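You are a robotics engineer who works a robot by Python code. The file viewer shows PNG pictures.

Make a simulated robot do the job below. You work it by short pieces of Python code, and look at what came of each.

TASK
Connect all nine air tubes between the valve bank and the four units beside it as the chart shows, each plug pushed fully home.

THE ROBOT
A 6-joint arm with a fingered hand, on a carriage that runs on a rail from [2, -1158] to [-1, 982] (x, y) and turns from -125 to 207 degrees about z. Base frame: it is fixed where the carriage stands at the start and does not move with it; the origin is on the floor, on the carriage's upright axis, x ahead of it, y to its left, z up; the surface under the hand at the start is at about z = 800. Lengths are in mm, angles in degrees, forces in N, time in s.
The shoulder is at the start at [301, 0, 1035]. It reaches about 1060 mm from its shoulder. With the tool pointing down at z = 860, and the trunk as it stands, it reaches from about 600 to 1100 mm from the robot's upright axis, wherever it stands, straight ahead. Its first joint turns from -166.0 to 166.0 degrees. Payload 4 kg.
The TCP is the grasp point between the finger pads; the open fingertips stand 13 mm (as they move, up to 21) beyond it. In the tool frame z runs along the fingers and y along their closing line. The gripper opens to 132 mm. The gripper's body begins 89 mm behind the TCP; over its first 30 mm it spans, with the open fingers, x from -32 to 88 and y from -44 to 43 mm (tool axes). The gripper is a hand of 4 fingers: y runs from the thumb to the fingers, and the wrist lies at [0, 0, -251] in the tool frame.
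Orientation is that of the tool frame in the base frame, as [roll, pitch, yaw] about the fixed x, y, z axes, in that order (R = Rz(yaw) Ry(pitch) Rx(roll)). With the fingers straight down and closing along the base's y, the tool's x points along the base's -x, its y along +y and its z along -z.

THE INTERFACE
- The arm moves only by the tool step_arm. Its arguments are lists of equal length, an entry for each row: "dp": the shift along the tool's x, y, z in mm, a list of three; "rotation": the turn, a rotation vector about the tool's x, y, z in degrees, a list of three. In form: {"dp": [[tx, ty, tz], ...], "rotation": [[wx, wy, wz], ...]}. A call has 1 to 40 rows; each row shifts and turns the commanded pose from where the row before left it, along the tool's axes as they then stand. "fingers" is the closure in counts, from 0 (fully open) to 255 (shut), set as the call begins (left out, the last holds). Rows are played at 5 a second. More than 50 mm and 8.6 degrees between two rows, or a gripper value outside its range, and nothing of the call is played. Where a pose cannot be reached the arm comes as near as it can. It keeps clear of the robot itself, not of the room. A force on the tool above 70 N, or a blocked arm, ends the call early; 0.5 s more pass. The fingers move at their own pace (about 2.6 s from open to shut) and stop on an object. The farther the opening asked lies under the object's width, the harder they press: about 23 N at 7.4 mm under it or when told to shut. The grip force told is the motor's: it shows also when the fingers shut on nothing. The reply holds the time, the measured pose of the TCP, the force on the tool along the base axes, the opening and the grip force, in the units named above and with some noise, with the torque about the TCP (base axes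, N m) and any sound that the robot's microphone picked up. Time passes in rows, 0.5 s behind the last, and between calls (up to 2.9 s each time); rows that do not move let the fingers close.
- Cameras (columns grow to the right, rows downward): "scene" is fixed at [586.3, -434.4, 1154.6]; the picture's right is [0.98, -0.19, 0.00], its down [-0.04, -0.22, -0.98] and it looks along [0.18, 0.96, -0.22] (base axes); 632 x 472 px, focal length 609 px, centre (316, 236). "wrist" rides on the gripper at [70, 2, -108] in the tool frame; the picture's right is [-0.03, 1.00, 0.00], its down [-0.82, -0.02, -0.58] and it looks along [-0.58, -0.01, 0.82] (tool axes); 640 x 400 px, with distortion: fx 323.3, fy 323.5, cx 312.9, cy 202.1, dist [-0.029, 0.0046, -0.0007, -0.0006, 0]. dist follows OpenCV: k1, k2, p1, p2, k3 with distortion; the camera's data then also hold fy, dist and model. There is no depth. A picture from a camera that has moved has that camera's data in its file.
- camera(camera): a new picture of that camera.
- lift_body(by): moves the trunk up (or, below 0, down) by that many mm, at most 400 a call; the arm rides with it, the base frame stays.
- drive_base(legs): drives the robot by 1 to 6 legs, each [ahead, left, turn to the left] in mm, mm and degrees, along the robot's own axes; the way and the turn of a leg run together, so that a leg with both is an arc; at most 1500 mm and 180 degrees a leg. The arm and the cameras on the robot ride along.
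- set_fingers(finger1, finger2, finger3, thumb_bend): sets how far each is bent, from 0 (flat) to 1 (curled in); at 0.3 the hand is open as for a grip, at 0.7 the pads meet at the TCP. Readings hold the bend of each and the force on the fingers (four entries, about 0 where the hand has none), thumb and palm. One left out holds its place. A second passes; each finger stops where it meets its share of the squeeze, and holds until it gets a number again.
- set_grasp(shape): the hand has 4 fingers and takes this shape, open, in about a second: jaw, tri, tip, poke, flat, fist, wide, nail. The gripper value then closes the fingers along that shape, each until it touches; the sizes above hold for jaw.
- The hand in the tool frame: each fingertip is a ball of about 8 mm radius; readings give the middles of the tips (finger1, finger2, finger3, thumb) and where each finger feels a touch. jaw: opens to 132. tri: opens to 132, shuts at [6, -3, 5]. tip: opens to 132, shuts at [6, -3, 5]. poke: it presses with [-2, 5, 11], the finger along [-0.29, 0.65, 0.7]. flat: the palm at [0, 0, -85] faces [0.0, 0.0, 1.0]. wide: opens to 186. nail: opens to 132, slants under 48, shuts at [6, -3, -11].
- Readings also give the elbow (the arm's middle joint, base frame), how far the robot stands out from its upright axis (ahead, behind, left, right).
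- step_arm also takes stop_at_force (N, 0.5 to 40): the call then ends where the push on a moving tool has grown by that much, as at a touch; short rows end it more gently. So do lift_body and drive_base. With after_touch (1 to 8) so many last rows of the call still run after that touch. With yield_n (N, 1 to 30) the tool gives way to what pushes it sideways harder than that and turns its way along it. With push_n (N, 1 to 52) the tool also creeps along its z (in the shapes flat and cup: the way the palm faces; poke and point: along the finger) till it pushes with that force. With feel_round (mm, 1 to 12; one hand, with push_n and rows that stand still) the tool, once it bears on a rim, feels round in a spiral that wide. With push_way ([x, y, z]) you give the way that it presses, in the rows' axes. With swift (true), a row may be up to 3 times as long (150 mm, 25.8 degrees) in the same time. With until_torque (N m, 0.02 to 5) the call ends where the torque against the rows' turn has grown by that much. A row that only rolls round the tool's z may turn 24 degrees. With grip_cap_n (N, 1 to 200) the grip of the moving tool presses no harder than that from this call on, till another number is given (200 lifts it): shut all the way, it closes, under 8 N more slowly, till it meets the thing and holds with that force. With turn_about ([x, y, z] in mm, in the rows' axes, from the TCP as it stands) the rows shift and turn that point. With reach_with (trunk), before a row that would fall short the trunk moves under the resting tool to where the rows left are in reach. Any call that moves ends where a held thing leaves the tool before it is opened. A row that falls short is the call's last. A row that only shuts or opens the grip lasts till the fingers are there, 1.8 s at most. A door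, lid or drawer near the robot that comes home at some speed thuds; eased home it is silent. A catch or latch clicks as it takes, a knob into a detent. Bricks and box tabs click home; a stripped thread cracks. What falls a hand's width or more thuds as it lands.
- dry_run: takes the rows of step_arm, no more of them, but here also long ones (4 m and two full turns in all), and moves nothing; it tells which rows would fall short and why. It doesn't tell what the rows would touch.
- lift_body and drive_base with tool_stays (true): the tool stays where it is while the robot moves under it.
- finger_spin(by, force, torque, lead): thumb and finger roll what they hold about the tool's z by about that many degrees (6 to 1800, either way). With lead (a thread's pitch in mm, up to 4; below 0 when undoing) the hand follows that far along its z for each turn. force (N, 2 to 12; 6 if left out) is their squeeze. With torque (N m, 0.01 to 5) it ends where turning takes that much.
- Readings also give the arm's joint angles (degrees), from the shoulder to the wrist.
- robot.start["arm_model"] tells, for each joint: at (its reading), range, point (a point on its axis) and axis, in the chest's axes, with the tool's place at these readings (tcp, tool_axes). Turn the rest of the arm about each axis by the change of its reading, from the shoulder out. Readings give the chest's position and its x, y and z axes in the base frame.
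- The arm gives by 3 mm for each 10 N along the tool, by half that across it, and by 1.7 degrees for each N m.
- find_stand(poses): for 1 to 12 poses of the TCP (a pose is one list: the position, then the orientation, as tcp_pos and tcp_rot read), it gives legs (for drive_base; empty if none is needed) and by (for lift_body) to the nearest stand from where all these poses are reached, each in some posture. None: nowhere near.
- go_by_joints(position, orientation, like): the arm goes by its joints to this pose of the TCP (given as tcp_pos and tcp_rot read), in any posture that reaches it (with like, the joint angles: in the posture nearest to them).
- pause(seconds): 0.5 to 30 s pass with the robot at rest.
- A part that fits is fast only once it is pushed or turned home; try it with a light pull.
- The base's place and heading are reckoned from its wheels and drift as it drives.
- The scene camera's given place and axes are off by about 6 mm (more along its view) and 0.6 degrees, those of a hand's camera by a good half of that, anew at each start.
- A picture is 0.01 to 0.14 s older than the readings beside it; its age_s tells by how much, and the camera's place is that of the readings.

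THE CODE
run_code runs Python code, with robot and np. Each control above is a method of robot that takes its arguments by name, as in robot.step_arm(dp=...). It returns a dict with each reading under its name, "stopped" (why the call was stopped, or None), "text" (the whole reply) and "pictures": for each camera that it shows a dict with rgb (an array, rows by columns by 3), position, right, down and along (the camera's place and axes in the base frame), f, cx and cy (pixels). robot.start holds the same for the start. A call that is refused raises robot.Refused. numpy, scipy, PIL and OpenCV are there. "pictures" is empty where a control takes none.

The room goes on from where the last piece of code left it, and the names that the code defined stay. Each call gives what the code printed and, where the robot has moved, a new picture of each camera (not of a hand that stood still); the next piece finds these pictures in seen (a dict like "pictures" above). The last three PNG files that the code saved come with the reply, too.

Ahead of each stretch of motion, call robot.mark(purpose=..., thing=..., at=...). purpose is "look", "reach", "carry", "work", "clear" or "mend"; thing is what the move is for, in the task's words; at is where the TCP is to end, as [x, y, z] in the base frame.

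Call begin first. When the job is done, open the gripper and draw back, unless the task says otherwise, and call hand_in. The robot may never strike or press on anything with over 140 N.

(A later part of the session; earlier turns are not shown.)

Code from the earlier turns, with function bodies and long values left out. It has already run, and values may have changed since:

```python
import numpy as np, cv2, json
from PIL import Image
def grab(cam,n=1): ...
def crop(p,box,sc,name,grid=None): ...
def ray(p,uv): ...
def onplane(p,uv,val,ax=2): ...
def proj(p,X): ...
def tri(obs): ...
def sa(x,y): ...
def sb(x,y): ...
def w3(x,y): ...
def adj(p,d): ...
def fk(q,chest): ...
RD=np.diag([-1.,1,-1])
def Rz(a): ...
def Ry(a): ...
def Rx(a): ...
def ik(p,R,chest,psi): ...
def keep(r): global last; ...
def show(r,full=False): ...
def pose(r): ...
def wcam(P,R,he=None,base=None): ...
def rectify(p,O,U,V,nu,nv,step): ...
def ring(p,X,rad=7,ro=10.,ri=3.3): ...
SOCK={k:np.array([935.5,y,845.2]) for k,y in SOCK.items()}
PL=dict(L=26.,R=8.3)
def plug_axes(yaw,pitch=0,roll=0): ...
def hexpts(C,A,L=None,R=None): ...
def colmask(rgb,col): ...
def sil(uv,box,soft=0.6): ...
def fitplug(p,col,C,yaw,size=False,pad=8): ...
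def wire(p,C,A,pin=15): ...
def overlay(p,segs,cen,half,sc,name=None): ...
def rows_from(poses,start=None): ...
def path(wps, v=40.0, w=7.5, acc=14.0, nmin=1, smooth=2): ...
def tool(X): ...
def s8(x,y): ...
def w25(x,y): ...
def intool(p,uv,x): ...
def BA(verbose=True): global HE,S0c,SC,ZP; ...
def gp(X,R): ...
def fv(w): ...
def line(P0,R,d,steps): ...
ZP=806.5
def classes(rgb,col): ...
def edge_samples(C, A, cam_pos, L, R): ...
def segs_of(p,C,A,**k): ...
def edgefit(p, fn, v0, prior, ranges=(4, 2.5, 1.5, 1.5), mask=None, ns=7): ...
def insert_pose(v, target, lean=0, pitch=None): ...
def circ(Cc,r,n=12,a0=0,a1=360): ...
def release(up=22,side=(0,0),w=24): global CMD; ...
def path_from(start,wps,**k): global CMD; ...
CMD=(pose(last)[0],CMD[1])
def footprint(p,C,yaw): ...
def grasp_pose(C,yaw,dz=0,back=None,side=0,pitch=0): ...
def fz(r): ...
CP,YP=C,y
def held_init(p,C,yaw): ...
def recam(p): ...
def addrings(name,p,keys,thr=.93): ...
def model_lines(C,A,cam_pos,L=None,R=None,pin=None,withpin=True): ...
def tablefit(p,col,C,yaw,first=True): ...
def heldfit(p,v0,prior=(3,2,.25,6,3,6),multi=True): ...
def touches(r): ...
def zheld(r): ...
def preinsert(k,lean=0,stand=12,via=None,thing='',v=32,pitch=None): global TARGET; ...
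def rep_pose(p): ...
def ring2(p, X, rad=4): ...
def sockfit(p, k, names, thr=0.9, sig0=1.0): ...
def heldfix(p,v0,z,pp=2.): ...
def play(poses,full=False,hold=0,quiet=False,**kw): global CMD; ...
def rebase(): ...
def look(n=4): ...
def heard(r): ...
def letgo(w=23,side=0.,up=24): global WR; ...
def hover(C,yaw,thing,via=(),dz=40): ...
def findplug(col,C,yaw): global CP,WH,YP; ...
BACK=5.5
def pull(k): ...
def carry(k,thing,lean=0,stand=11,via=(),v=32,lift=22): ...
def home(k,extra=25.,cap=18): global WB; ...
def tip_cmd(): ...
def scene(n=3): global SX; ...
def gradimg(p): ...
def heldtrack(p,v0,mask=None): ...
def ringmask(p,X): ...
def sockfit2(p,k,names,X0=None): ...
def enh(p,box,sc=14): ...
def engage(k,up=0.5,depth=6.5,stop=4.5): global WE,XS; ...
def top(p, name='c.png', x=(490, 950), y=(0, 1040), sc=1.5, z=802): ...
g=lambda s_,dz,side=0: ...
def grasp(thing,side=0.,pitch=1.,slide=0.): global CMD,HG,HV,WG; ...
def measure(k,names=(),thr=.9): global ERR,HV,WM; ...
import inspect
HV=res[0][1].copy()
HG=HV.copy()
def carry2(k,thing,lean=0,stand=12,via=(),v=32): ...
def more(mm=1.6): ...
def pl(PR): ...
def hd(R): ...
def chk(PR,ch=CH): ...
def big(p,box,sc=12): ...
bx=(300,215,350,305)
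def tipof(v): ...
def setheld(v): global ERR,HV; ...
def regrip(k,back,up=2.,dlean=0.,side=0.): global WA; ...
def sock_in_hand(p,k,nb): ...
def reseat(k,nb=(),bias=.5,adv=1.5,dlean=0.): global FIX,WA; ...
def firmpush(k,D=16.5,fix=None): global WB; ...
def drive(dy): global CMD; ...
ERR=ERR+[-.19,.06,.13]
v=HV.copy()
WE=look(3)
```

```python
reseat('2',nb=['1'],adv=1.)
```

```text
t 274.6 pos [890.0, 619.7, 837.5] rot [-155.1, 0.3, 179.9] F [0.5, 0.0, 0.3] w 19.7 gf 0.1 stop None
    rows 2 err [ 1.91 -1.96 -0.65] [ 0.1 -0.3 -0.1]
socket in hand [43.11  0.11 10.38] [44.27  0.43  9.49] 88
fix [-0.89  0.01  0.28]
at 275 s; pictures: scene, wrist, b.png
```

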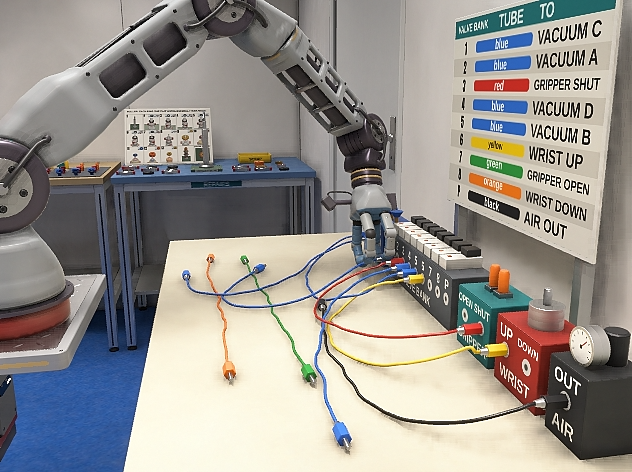

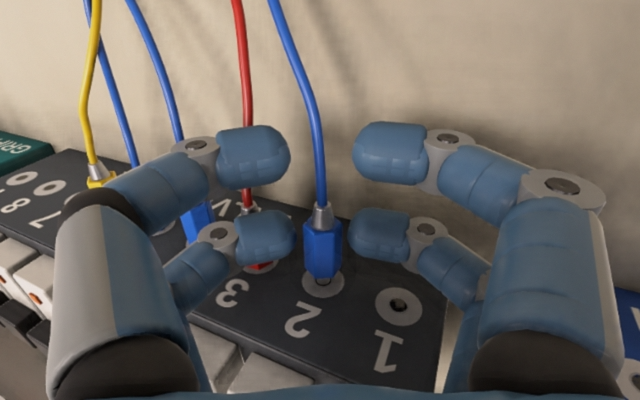

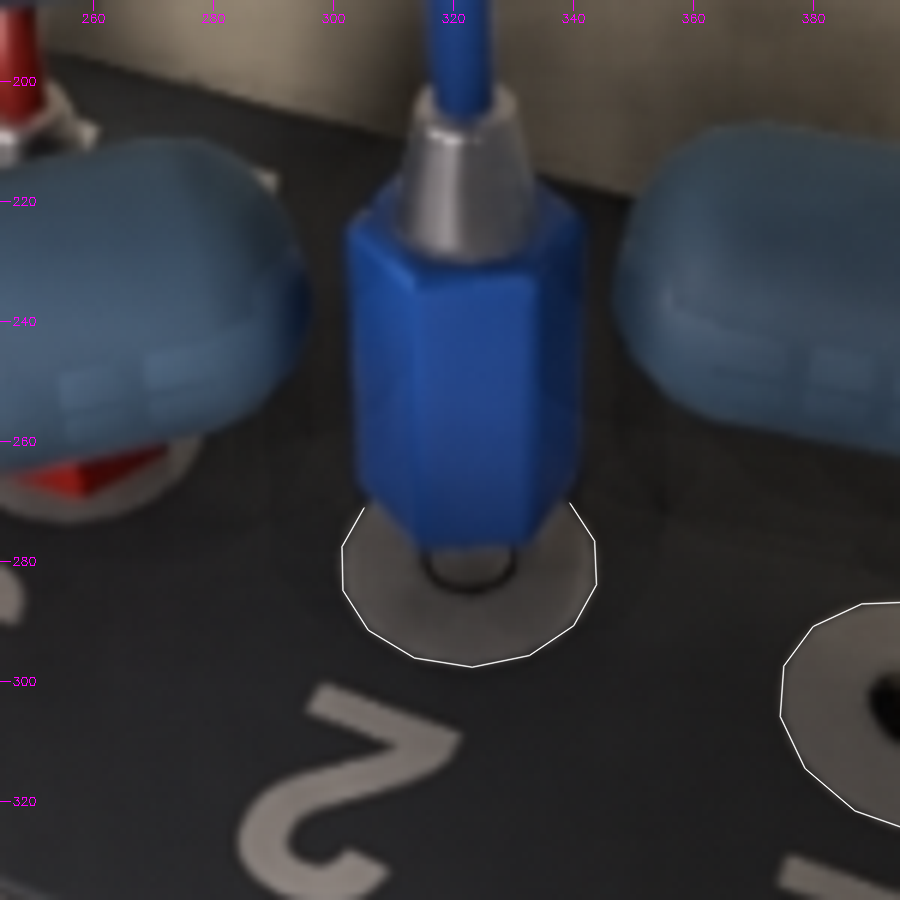

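```python
ok=firmpush('2',D=15.5,fix=[0,0,0]);print(ok)
if ok: print(pull('2'))
S=scene();top(S);crop(S,(170,235,350,335),7,'b.png',20)
```

```text
t 276.3 pos [890.0, 619.7, 837.5] rot [-155.1, 0.2, 179.9] F [0.8, -0.1, -0.5] w 1.4 gf 18.2 stop None
    ['mean force: [0.1, -0.02, -0.03]', 'touch: [-, [-19.4, 8.2, -8.4], [-18.3, -7.6, -9.7], -]']
   bend [0.75, 0.73, 0.73, 0.62] ff [0.0, 12.4, 13.5, 0.0, 0.0, 0.1] tips [[17.7, 5.1, -10.1], [-18.1, 12.7, -12.4], [-17.8, -12.9, -12.5], [18.3, -8.2, -9.2]] q [-24.2, 47.9, 0.0, 84.6, -26.1, 60.9, -50.2] M [0.02, 0.01, 0.04]
    rows 1 err [ 1.91 -1.96 -0.65] [ 0.1 -0.2 -0.1]
t 278.1 pos [898.8, 619.7, 837.7] rot [-155.0, 0.2, 179.9] F [-17.7, 1.0, 3.2] w 1.3 gf 17.3 stop None
    ['touch: [-, [-19.2, 6.5, -9.7], [-17.0, -8.4, -9.9], -]', 'heard: snap']
   bend [0.75, 0.73, 0.73, 0.62] ff [0.1, 15.6, 16.6, 0.0, 0.0, 0.0] tips [[17.7, 5.1, -10.1], [-17.7, 12.4, -11.2], [-17.8, -12.9, -12.5], [18.3, -8.2, -9.2]] q [-23.9, 49.0, 0.0, 82.3, -26.0, 62.0, -51.0] M [0.0, -0.21, 0.03]
    rows 8 err [-4.79 -1.96 -0.45] [-0.  -0.2 -0.1]
True
t 279.0 pos [897.0, 620.2, 838.2] rot [-155.0, 0.2, 180.0] F [6.4, 0.6, 0.6] w 1.3 gf 18.1 stop None
    ['mean force: [6.95, 0.92, 0.8]', 'touch: [-, [-18.5, 7.3, -9.0], [-18.4, -8.1, -10.9], -]']
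    rows 4 err [ 3.34 -1.46  0.05] [ 0.  -0.2 -0. ]
6.4
at 279 s; pictures: scene, wrist, a.png, c.png, b.png
```

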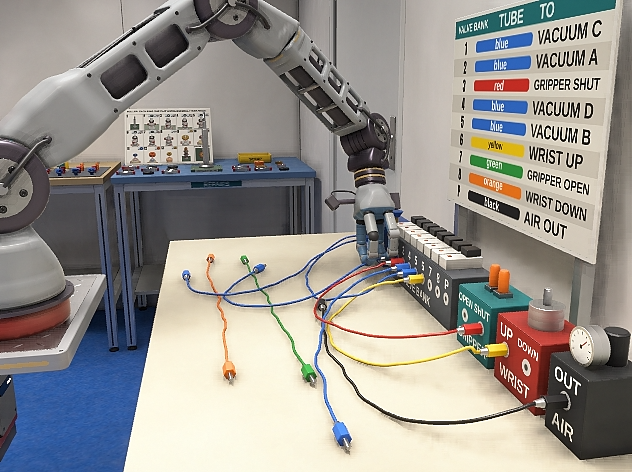

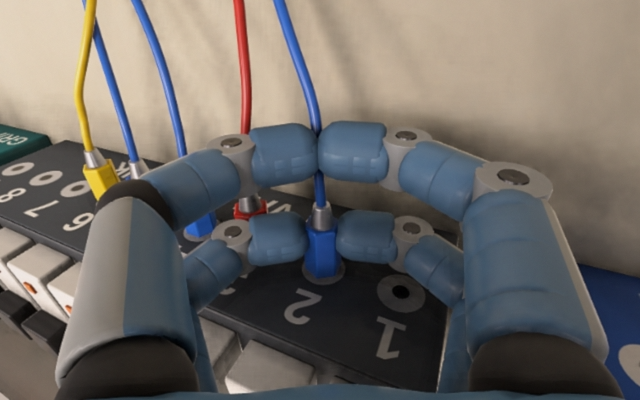

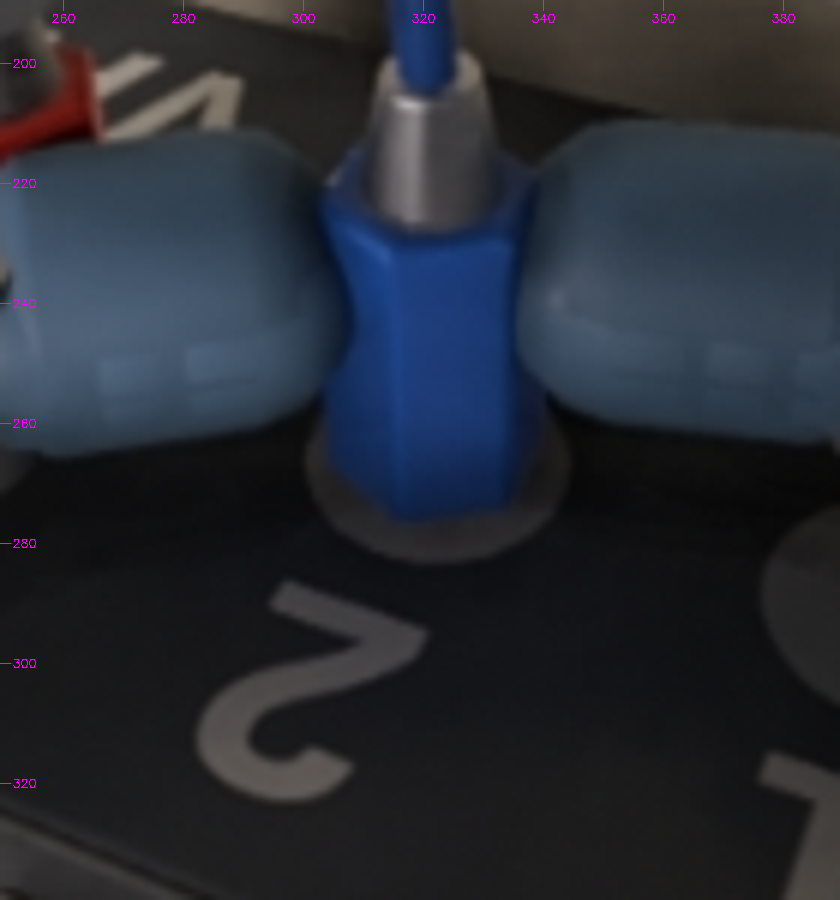

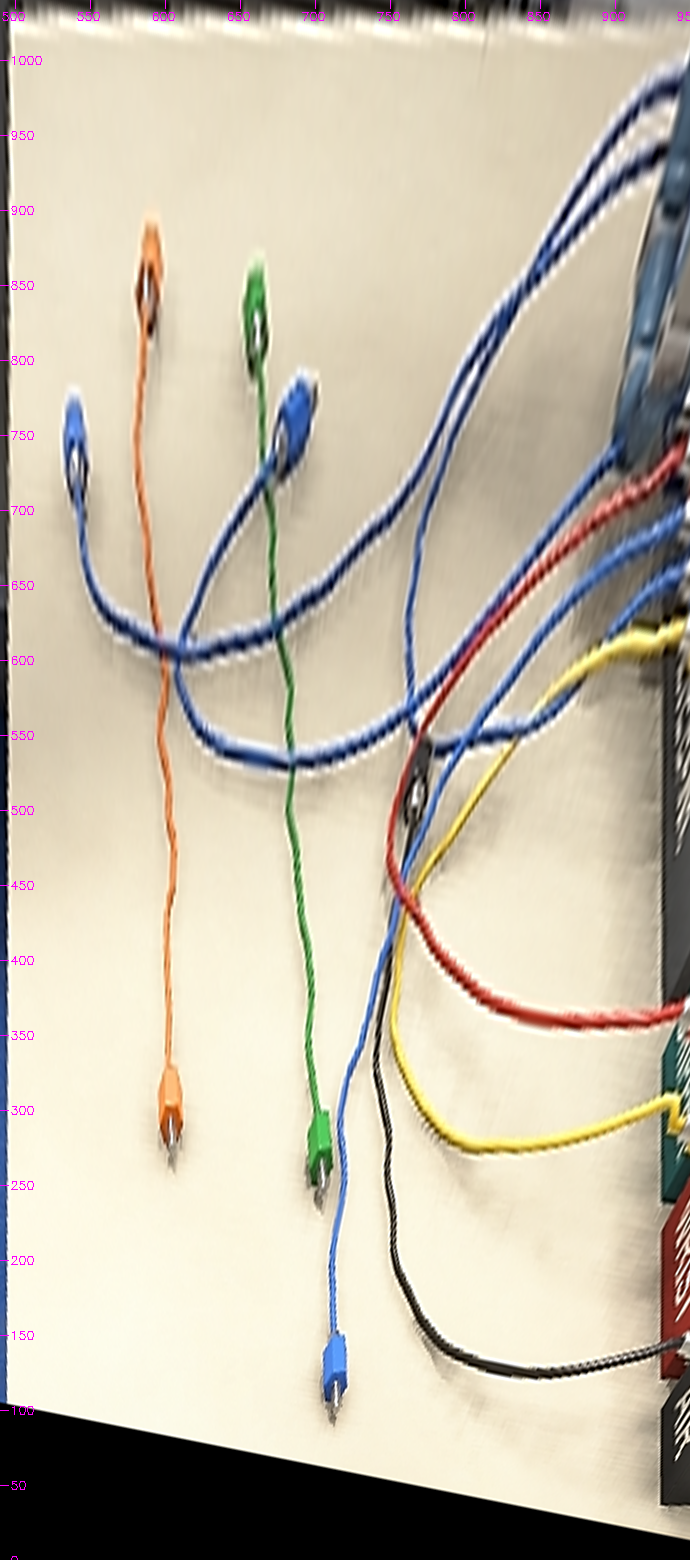

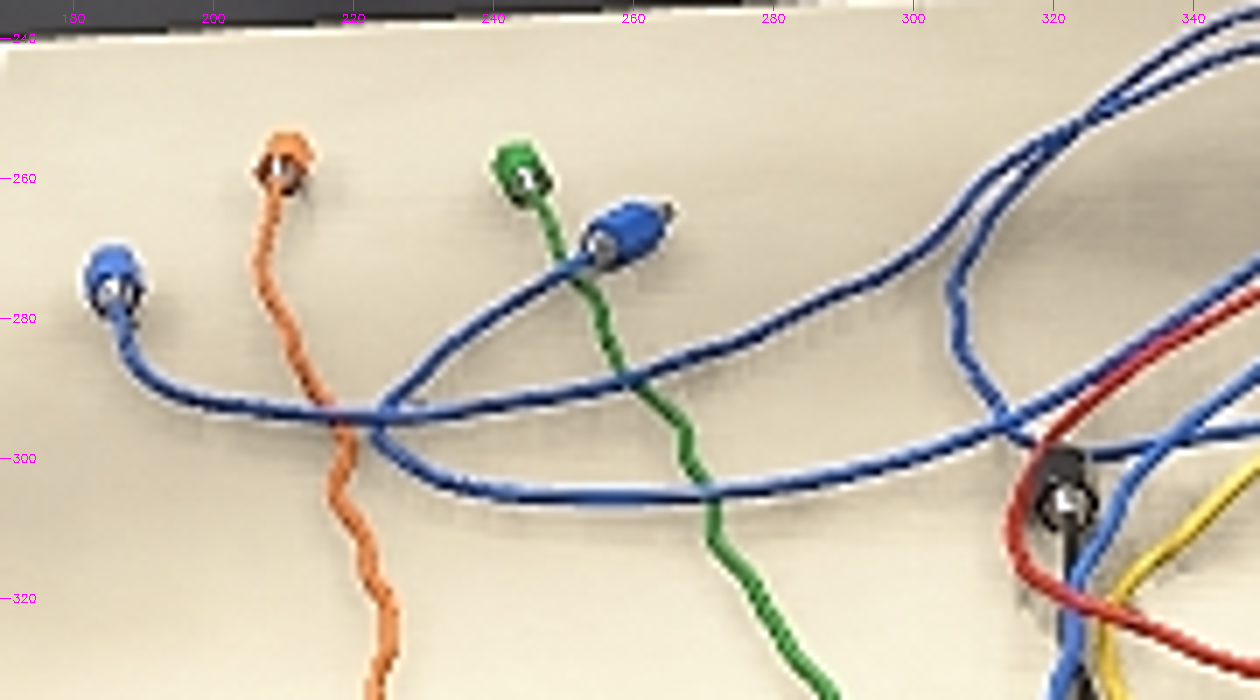

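```python
C,yw,_=fitplug(S,'blue',np.array([684,742,ZP]),60,pad=3);print(C,yw,PL,chk(grasp_pose(C,yw,pitch=1),np.array([298,461,1035.])))
im=letgo();Image.fromarray(np.array(im)).save('a.png')
hover(C,yw,'blue tube plug for VACUUM A',via=[(np.array([835,660,892.]),Rx(-15)@Rz(12)@RD),(np.array([705,712,866.]),Rz(yw-8)@RD)])
Image.fromarray(findplug('blue',C,yw)).save('b.png');print(CP,YP)
```

```text
[686.69 744.42 806.4 ] 83.52219913692137 {'L': 22.6, 'R': 7.75, 'pin': 16.7, 'rp': 2.6} ([-34.0, 33.0, -0.0, 120.0, -2.0, 27.0, -138.0], np.float64(0.0))
t 280.2 pos [887.6, 629.4, 858.5] rot [-155.0, 0.2, 179.9] F [0.7, -0.2, -0.1] w 23.8 gf 0.1 stop None
    rows 4 err [ 0.94 -2.4  -1.4 ] [-0.  -0.2 -0.1]
t 283.7 pos [685.4, 720.4, 837.3] rot [179.9, 0.4, -96.5] F [-0.6, 0.4, 0.1] w 24.1 gf 0.1 stop None
    rows 15 err [ 1.22 -0.55  0.3 ] [ 0.41  0.05 -0.02]
plug [682.78 738.2  806.4 ] 55.3 q 69
[682.78 738.2  806.4 ] 55.27547069052389
at 284 s; pictures: scene, wrist, a.png, b.png
```

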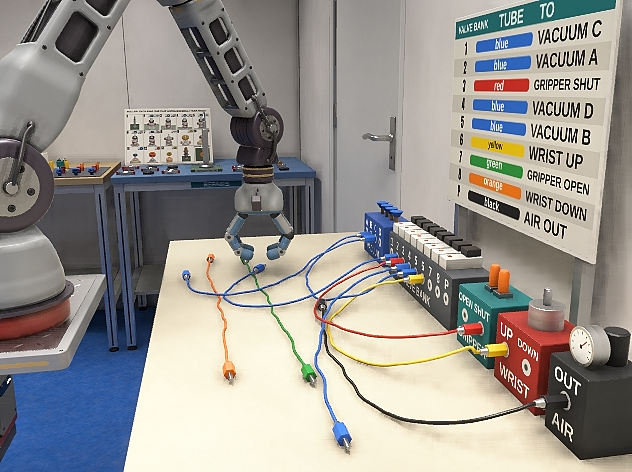

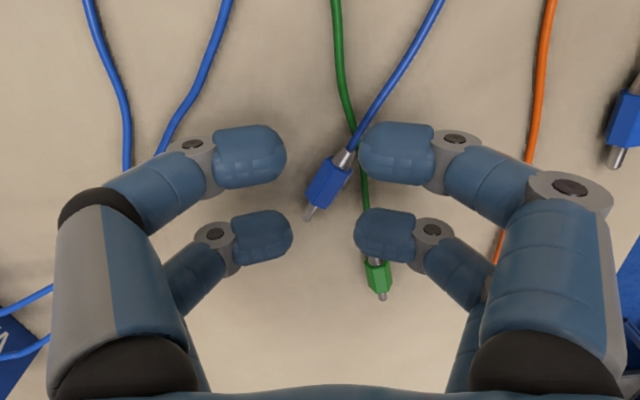

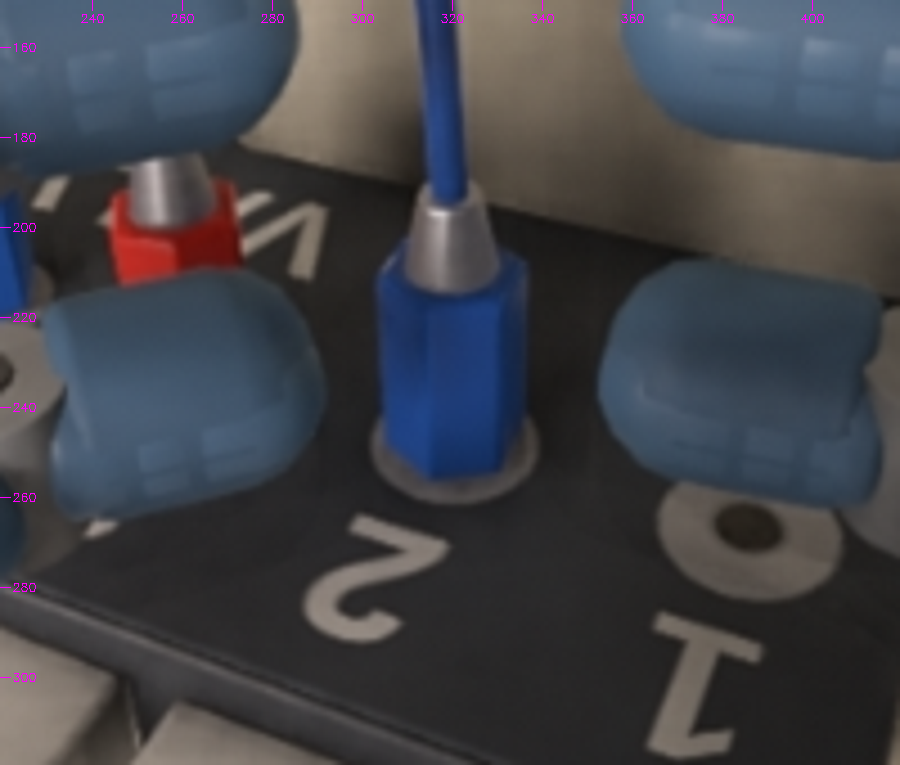

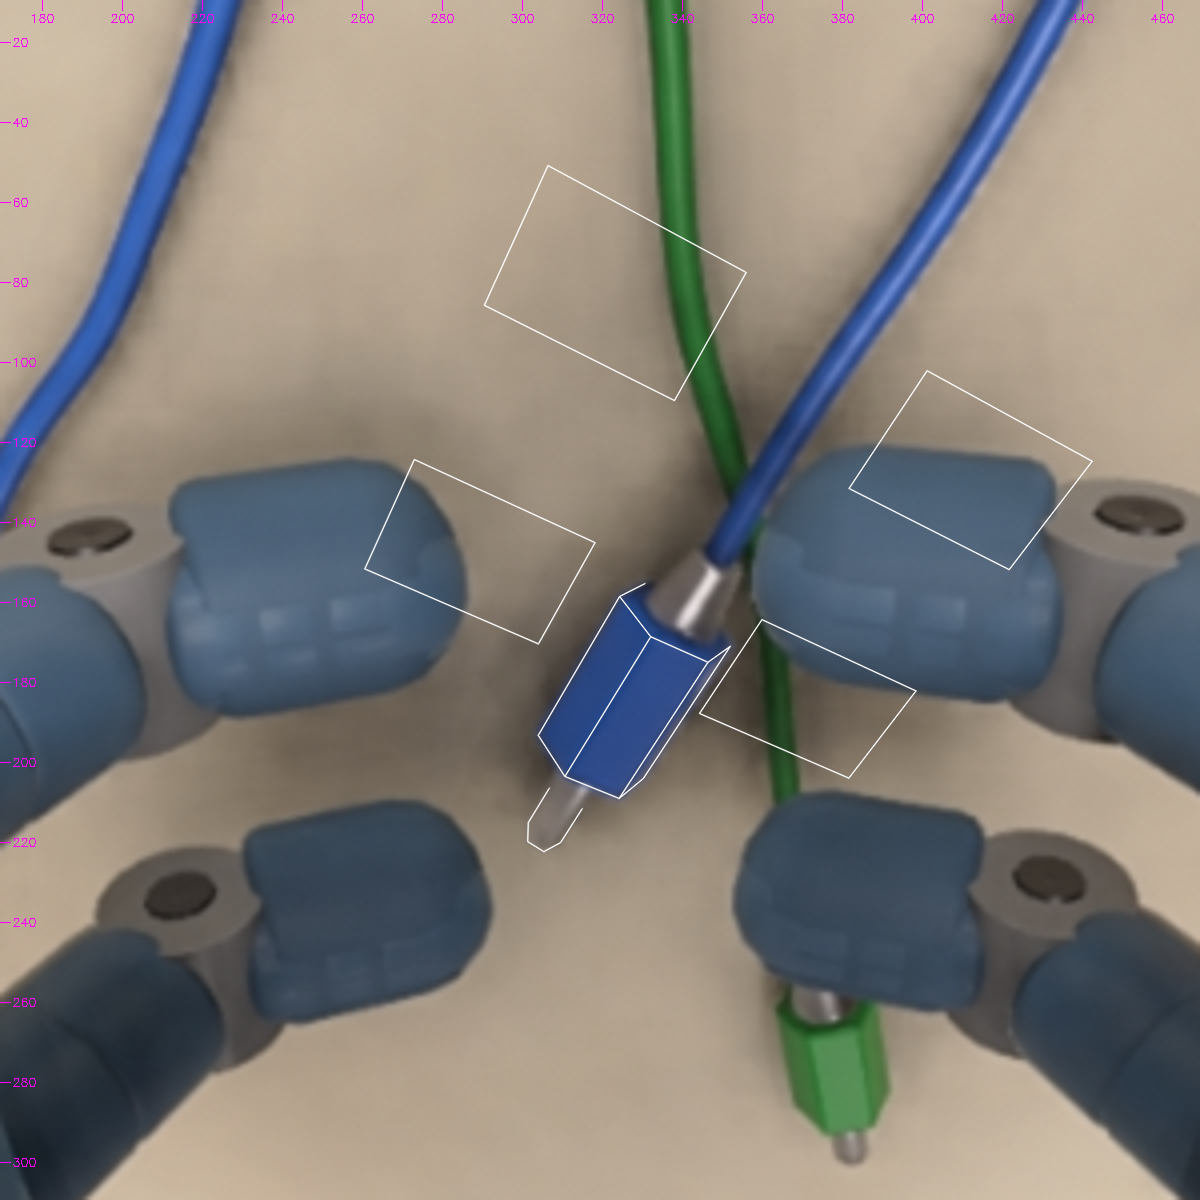

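```python
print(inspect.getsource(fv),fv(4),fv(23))
def nudge(thing,dist,pitch=7.5,dz=4.8,gap=4):
    a=np.array([np.cos(np.radians(YP)),np.sin(np.radians(YP)),0]);Cn=CP+a*dist
    g=lambda C,b,z:grasp_pose(C,YP,dz=z,back=b,pitch=pitch)
    robot.mark(purpose='work',thing=thing,at=g(Cn,17.6,dz)[0].round().tolist())
    ps=path([g(CP,25,16),g(CP,22,dz)],v=14,acc=8)
    n=int(np.ceil((dist+4.4)/7));ps+=[g(CP+a*((dist+4.4)*(i+1)/n),22,dz) for i in range(n)]
    r=play(ps,True,fingers=fv(gap))
    W=look(2);Image.fromarray(W['rgb']).save('a.png')
    robot.mark(purpose='reach',thing=thing,at=g(Cn,5.5,0)[0].round().tolist())
    r=play([g(Cn,18.5,dz+2),g(Cn,15,dz+7),g(Cn,8,dz+8)],fingers=fv(23))
    return Cn
Cn=nudge('blue tube plug for VACUUM A',32)
Image.fromarray(findplug('blue',Cn,YP)).save('b.png');print(CP,YP)
```

```text
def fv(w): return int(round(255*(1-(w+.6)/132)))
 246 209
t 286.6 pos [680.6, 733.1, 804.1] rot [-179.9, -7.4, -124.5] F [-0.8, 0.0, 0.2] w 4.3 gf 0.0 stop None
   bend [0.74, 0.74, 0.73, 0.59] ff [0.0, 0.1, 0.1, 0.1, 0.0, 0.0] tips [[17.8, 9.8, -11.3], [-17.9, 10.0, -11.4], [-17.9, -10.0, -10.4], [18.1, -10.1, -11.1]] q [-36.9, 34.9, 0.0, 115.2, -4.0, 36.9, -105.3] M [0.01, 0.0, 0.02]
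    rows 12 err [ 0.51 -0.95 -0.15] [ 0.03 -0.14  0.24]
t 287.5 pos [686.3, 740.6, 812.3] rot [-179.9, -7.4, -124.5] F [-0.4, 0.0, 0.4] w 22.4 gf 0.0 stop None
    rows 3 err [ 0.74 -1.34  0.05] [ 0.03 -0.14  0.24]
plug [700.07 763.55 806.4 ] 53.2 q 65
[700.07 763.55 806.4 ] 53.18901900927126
at 288 s; pictures: scene, wrist, a.png, b.png
```

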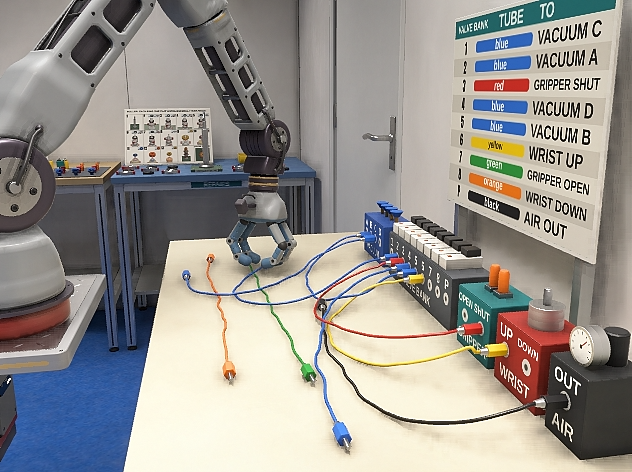

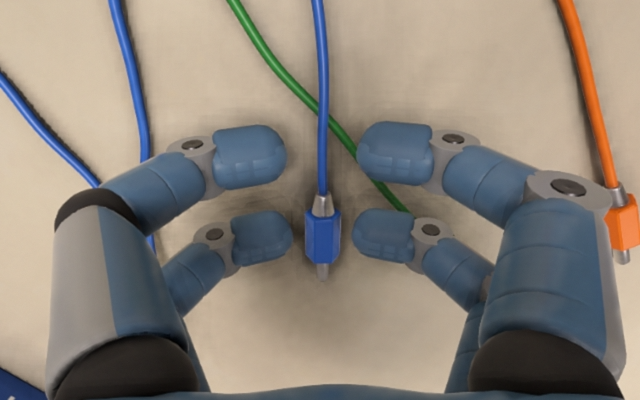

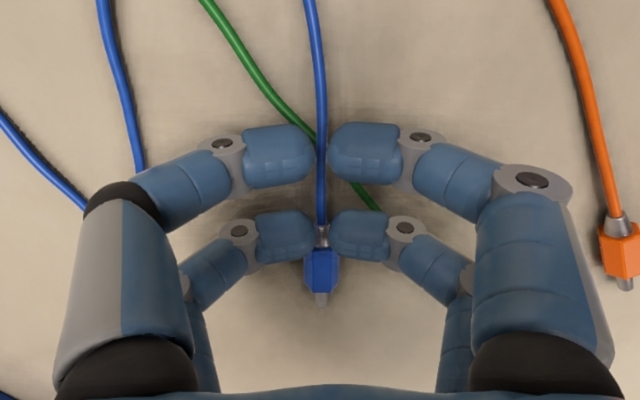

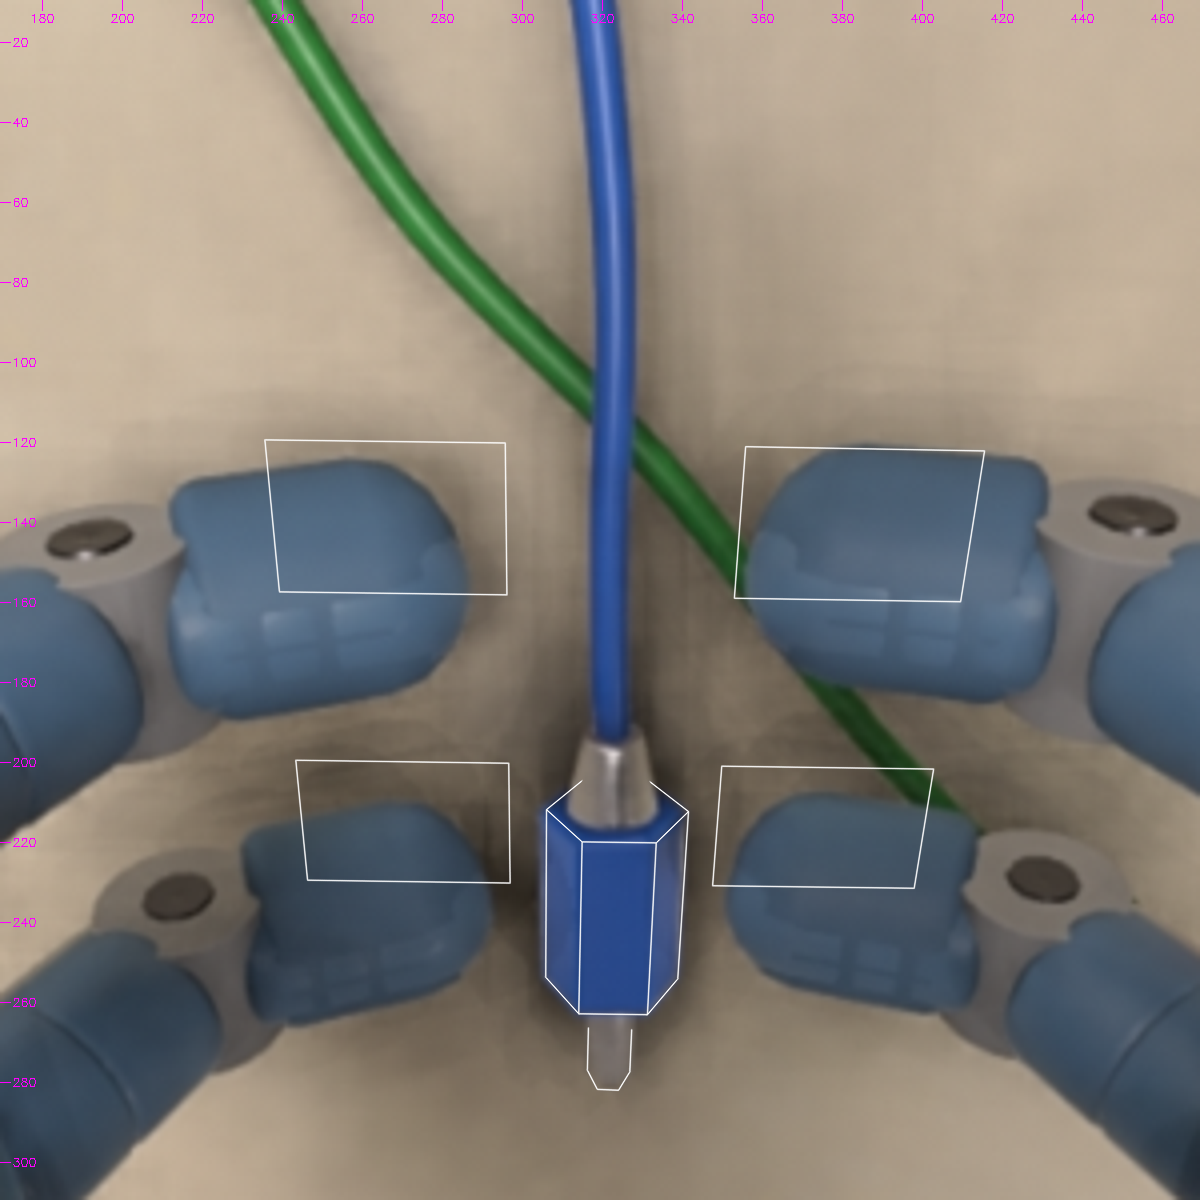

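```python
def grasp(thing,side=0.,pitch=1.,slide=0.,low=False):
    global HV,WG,HG,CMD
    g=lambda dz,s_:grasp_pose(CP,YP,dz=dz,side=s_,pitch=pitch)
    robot.mark(purpose='reach',thing=thing,at=g(0,side+slide)[0].round().tolist())
    r=play(([] if low else path([g(13,side)],v=18,acc=10))+[g(6,side),g(2,side+slide*.6),g(-.7,side+slide)],hold=2)
    t=touches(r)
    if not(1.5<r['force'][2]<9 and t[1] and t[2]): r=play([CMD]*2,push_n=max(3.5,min(6,r['force'][2]+2)))
    r=play([CMD]*6,True,push_n=3,grip_cap_n=5,fingers=255)
    CMD=g(-.5,side+slide)
    WG=look(3);z0,y0=zheld(r)
    HV,tip,sc,im=heldfix(WG,[18+BACK-1,y0,10,0,pitch,0],10.,pp=.3);HG=HV.copy();print('held',HV,round(sc),'touch',z0,y0)
    Image.fromarray(im).save('b.png')
    ff=r['finger forces'];return min(ff[1],ff[2])>1.8
YP=54.2
print(grasp('blue tube plug for VACUUM A',pitch=6.5,low=True))
Pt,Rt=insert_pose(HV,SOCK['A']+[18,0,0],lean=-25)
dp,ro=rows_from([(Pt,Rt)]);print(robot.dry_run(dp=dp,rotation=ro)['text']);print(chk((Pt,Rt),np.array([298,461,1035.])))
```

```text
t 289.0 pos [686.2, 743.2, 797.4] rot [179.6, -6.2, -126.0] F [-0.6, -0.3, 3.4] w 23.7 gf 0.1 stop None
    ['mean force: [-0.23, -0.6, 2.8]', 'touch: [-, [-23.5, 13.6, -3.3], [-22.9, -14.2, -3.2], -]']
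    rows 5 err [ 0.45 -0.23 -1.02] [ 0.48  0.15 -0.24]
t 291.8 pos [686.0, 743.5, 797.3] rot [179.6, -6.3, -126.0] F [-1.0, 0.7, 2.6] w 3.9 gf 5.0 stop None
    ['mean force: [-0.69, 0.53, 2.43]', 'touch: [-, [-19.0, 7.4, -10.6], [-18.1, -8.0, -10.1], -]']
   bend [0.75, 0.72, 0.72, 0.61] ff [0.0, 3.5, 3.6, 0.0, 0.0, 0.0] tips [[17.9, 5.3, -10.3], [-18.3, 13.8, -10.7], [-18.2, -14.1, -11.0], [18.1, -8.8, -10.4]] q [-37.0, 36.1, 0.0, 113.9, -2.5, 36.3, -105.0] M [0.0, 0.0, -0.03]
    rows 6 err [ 0.25  0.07 -1.12] [ 0.4   0.2  -0.24]
held [21.79  0.21 10.33  2.3   5.13 -2.98] 86 touch 10.35 -0.2999999999999998
True
every row is in reach
fingertips at the last pose, as now bent (base frame): [[884.0, 850.0, 846.0], [920.0, 856.0, 841.0], [919.0, 830.0, 853.0], [883.0, 837.0, 852.0]]
([-38.0, 73.0, -0.0, 31.0, -16.0, 95.0, -47.0], np.float64(0.0))
at 292 s; pictures: scene, wrist, b.png
```

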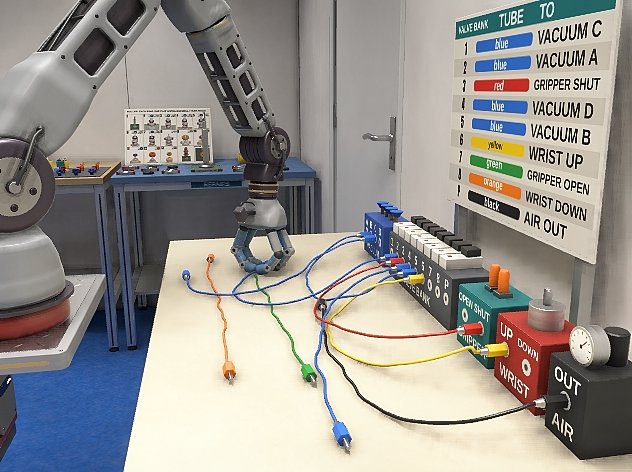

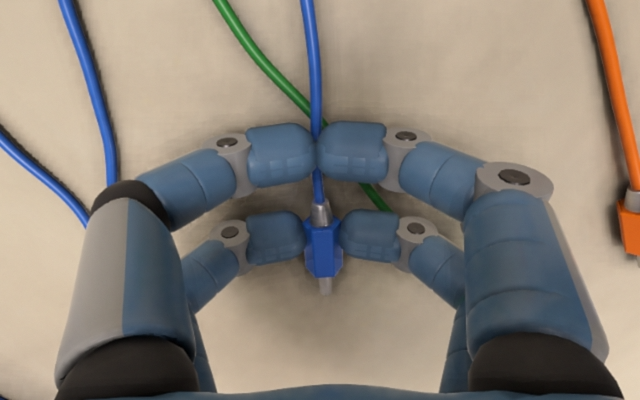

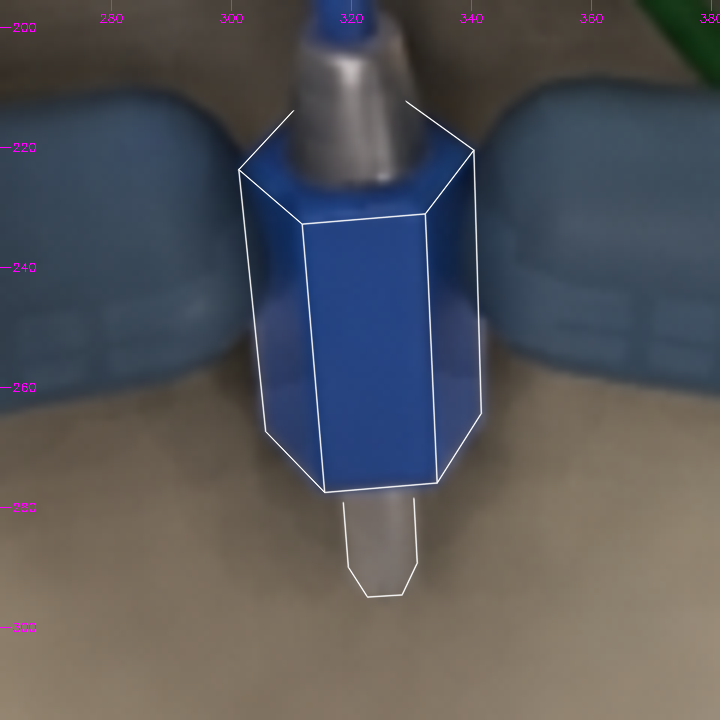

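```python
r=carry('A','blue tube plug to VACUUM A',lean=-24,stand=15,v=30,via=lambda Pt,Rt:[(np.array([740,800,858.]),Rx(-8)@Rz(36)@Ry(5)@RD),(Pt+[-60,-2,26],Rx(4)@Rz(10)@Rt)])
measure('A',[])
Image.fromarray(np.hstack([big(WG,bx),big(WM,bx)])).save('b.png')
```

```text
t 294.9 pos [868.5, 839.8, 838.1] rot [-156.0, -4.0, 175.6] F [0.3, -0.1, -0.8] w 3.5 gf 5.1 stop None
    ['touch: [-, [-18.9, 6.3, -10.5], [-17.9, -7.4, -8.6], -]']
    rows 13 err [ 1.04 -1.2  -0.29] [ 0.26  0.24 -0.22]
held [21.79 -0.62  8.72  1.95  2.81  8.21] q 91 touch z 9.6 | tip [918.25 840.77 843.64] axis yaw/pitch [-1.5 -2.2] | socket [933.37 843.65 846.4 ] [('A', 0.97)] d [ 0.11 -0.09  0.18] [ 0.19 -0.05 -0.07  0.    9.78]
to go [15.13  2.88  2.75]
at 295 s; pictures: scene, wrist, a.png, b.png
```

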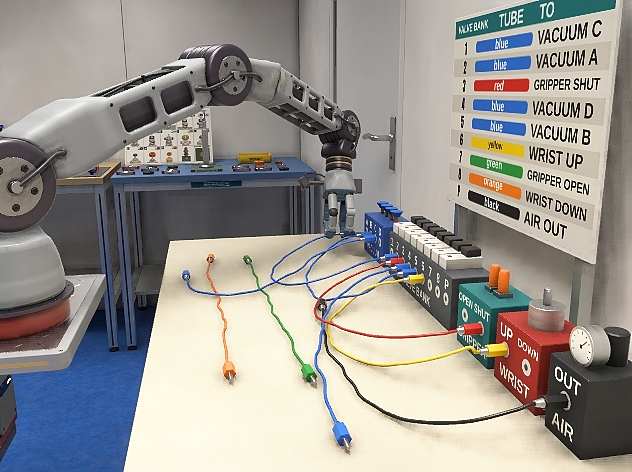

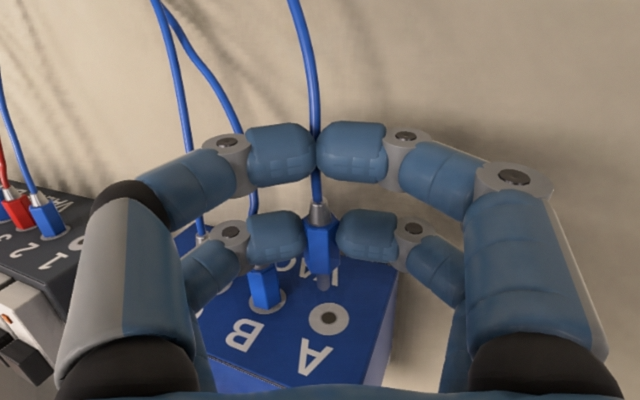

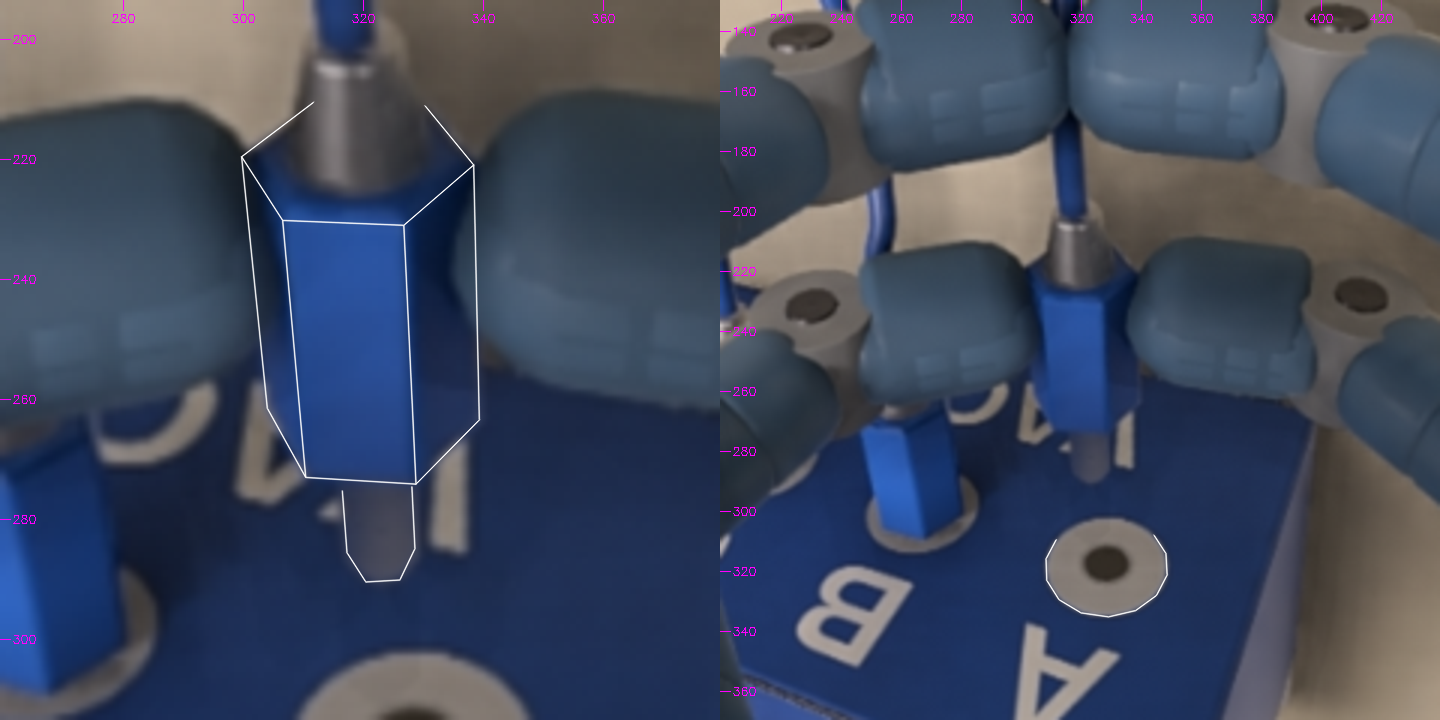

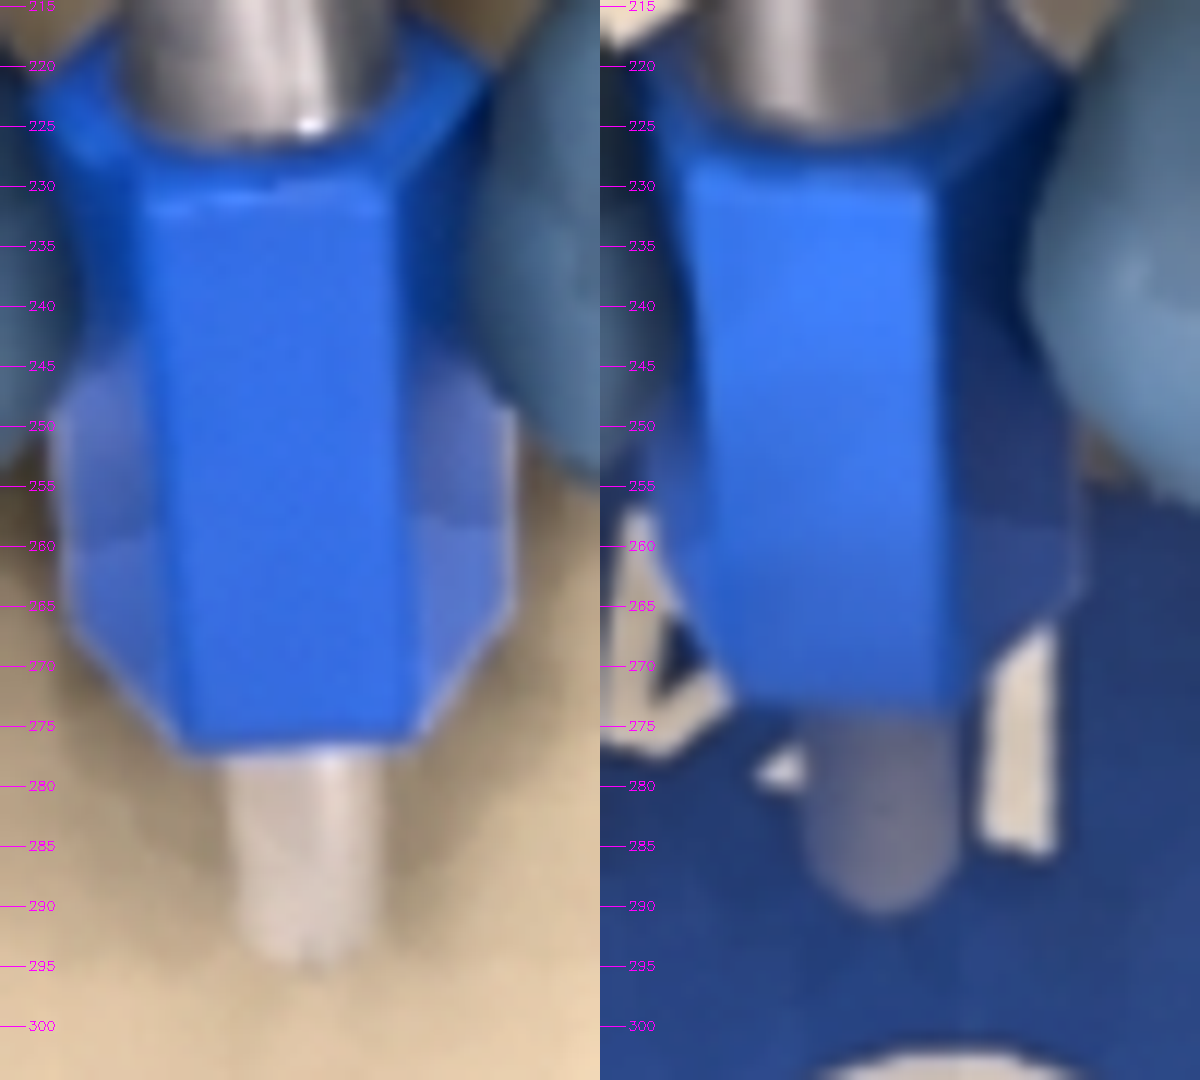

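```python
d=engage('A',up=.5,depth=8,stop=5.4)
```

```text
t 297.5 pos [890.3, 842.4, 841.8] rot [-156.0, -3.8, 175.6] F [-3.4, 0.7, -1.2] w 3.4 gf 4.9 stop None
    ['touch: [-, [-19.0, 7.0, -10.1], [-18.8, -7.7, -8.7], -]']
   bend [0.75, 0.72, 0.72, 0.61] ff [0.0, 3.4, 3.0, 0.0, 0.0, 0.0] tips [[17.9, 5.3, -10.3], [-18.6, 12.5, -10.4], [-18.2, -14.1, -11.0], [18.1, -8.8, -10.4]] q [-38.2, 68.9, 0.0, 39.4, -15.0, 91.0, -46.0] M [-0.03, 0.04, 0.02]
    rows 12 err [-0.55 -1.38  0.28] [ 0.24  0.04 -0.22]
depth 6.6
at 298 s; pictures: scene, wrist, a.png
```

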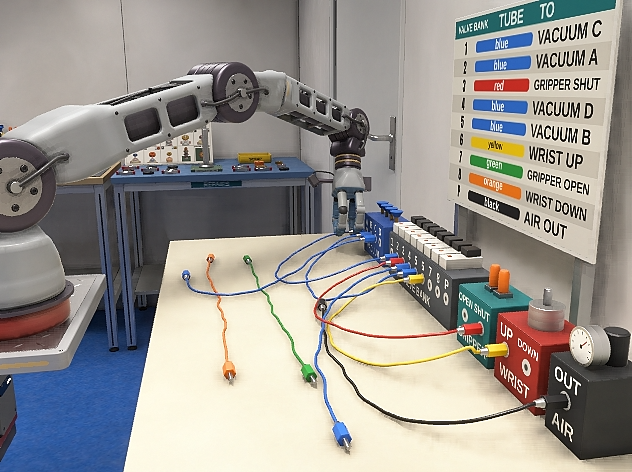

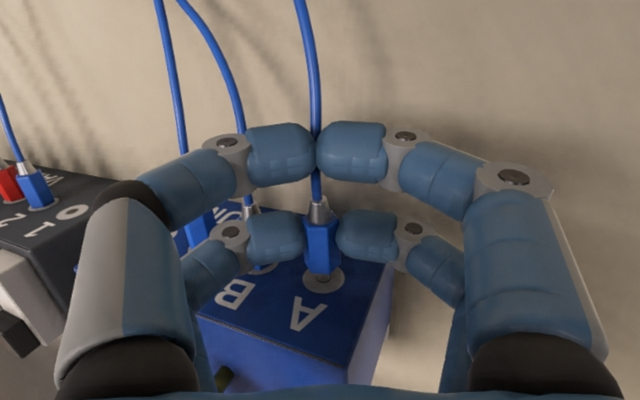

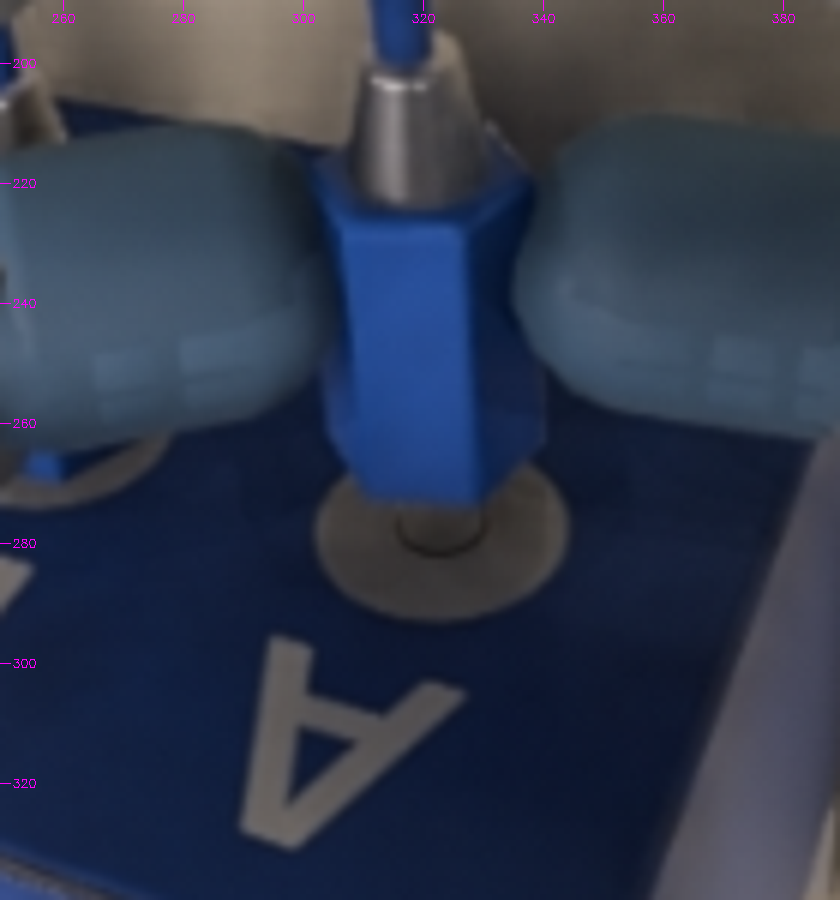

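```python
reseat('A',nb=[],adv=1.,dlean=-1)
```

```text
t 298.4 pos [888.3, 837.5, 837.3] rot [-155.4, -0.1, 179.8] F [0.6, -0.2, 0.9] w 18.1 gf 0.0 stop None
    rows 2 err [ 0.15 -2.31 -0.21] [ 0.4  0.1 -0.2]
socket in hand [44.9   0.47 11.16] [44.84  0.95 10.42] 37
fix [0.9  0.37 1.06]
at 298 s; pictures: scene, wrist, b.png
```

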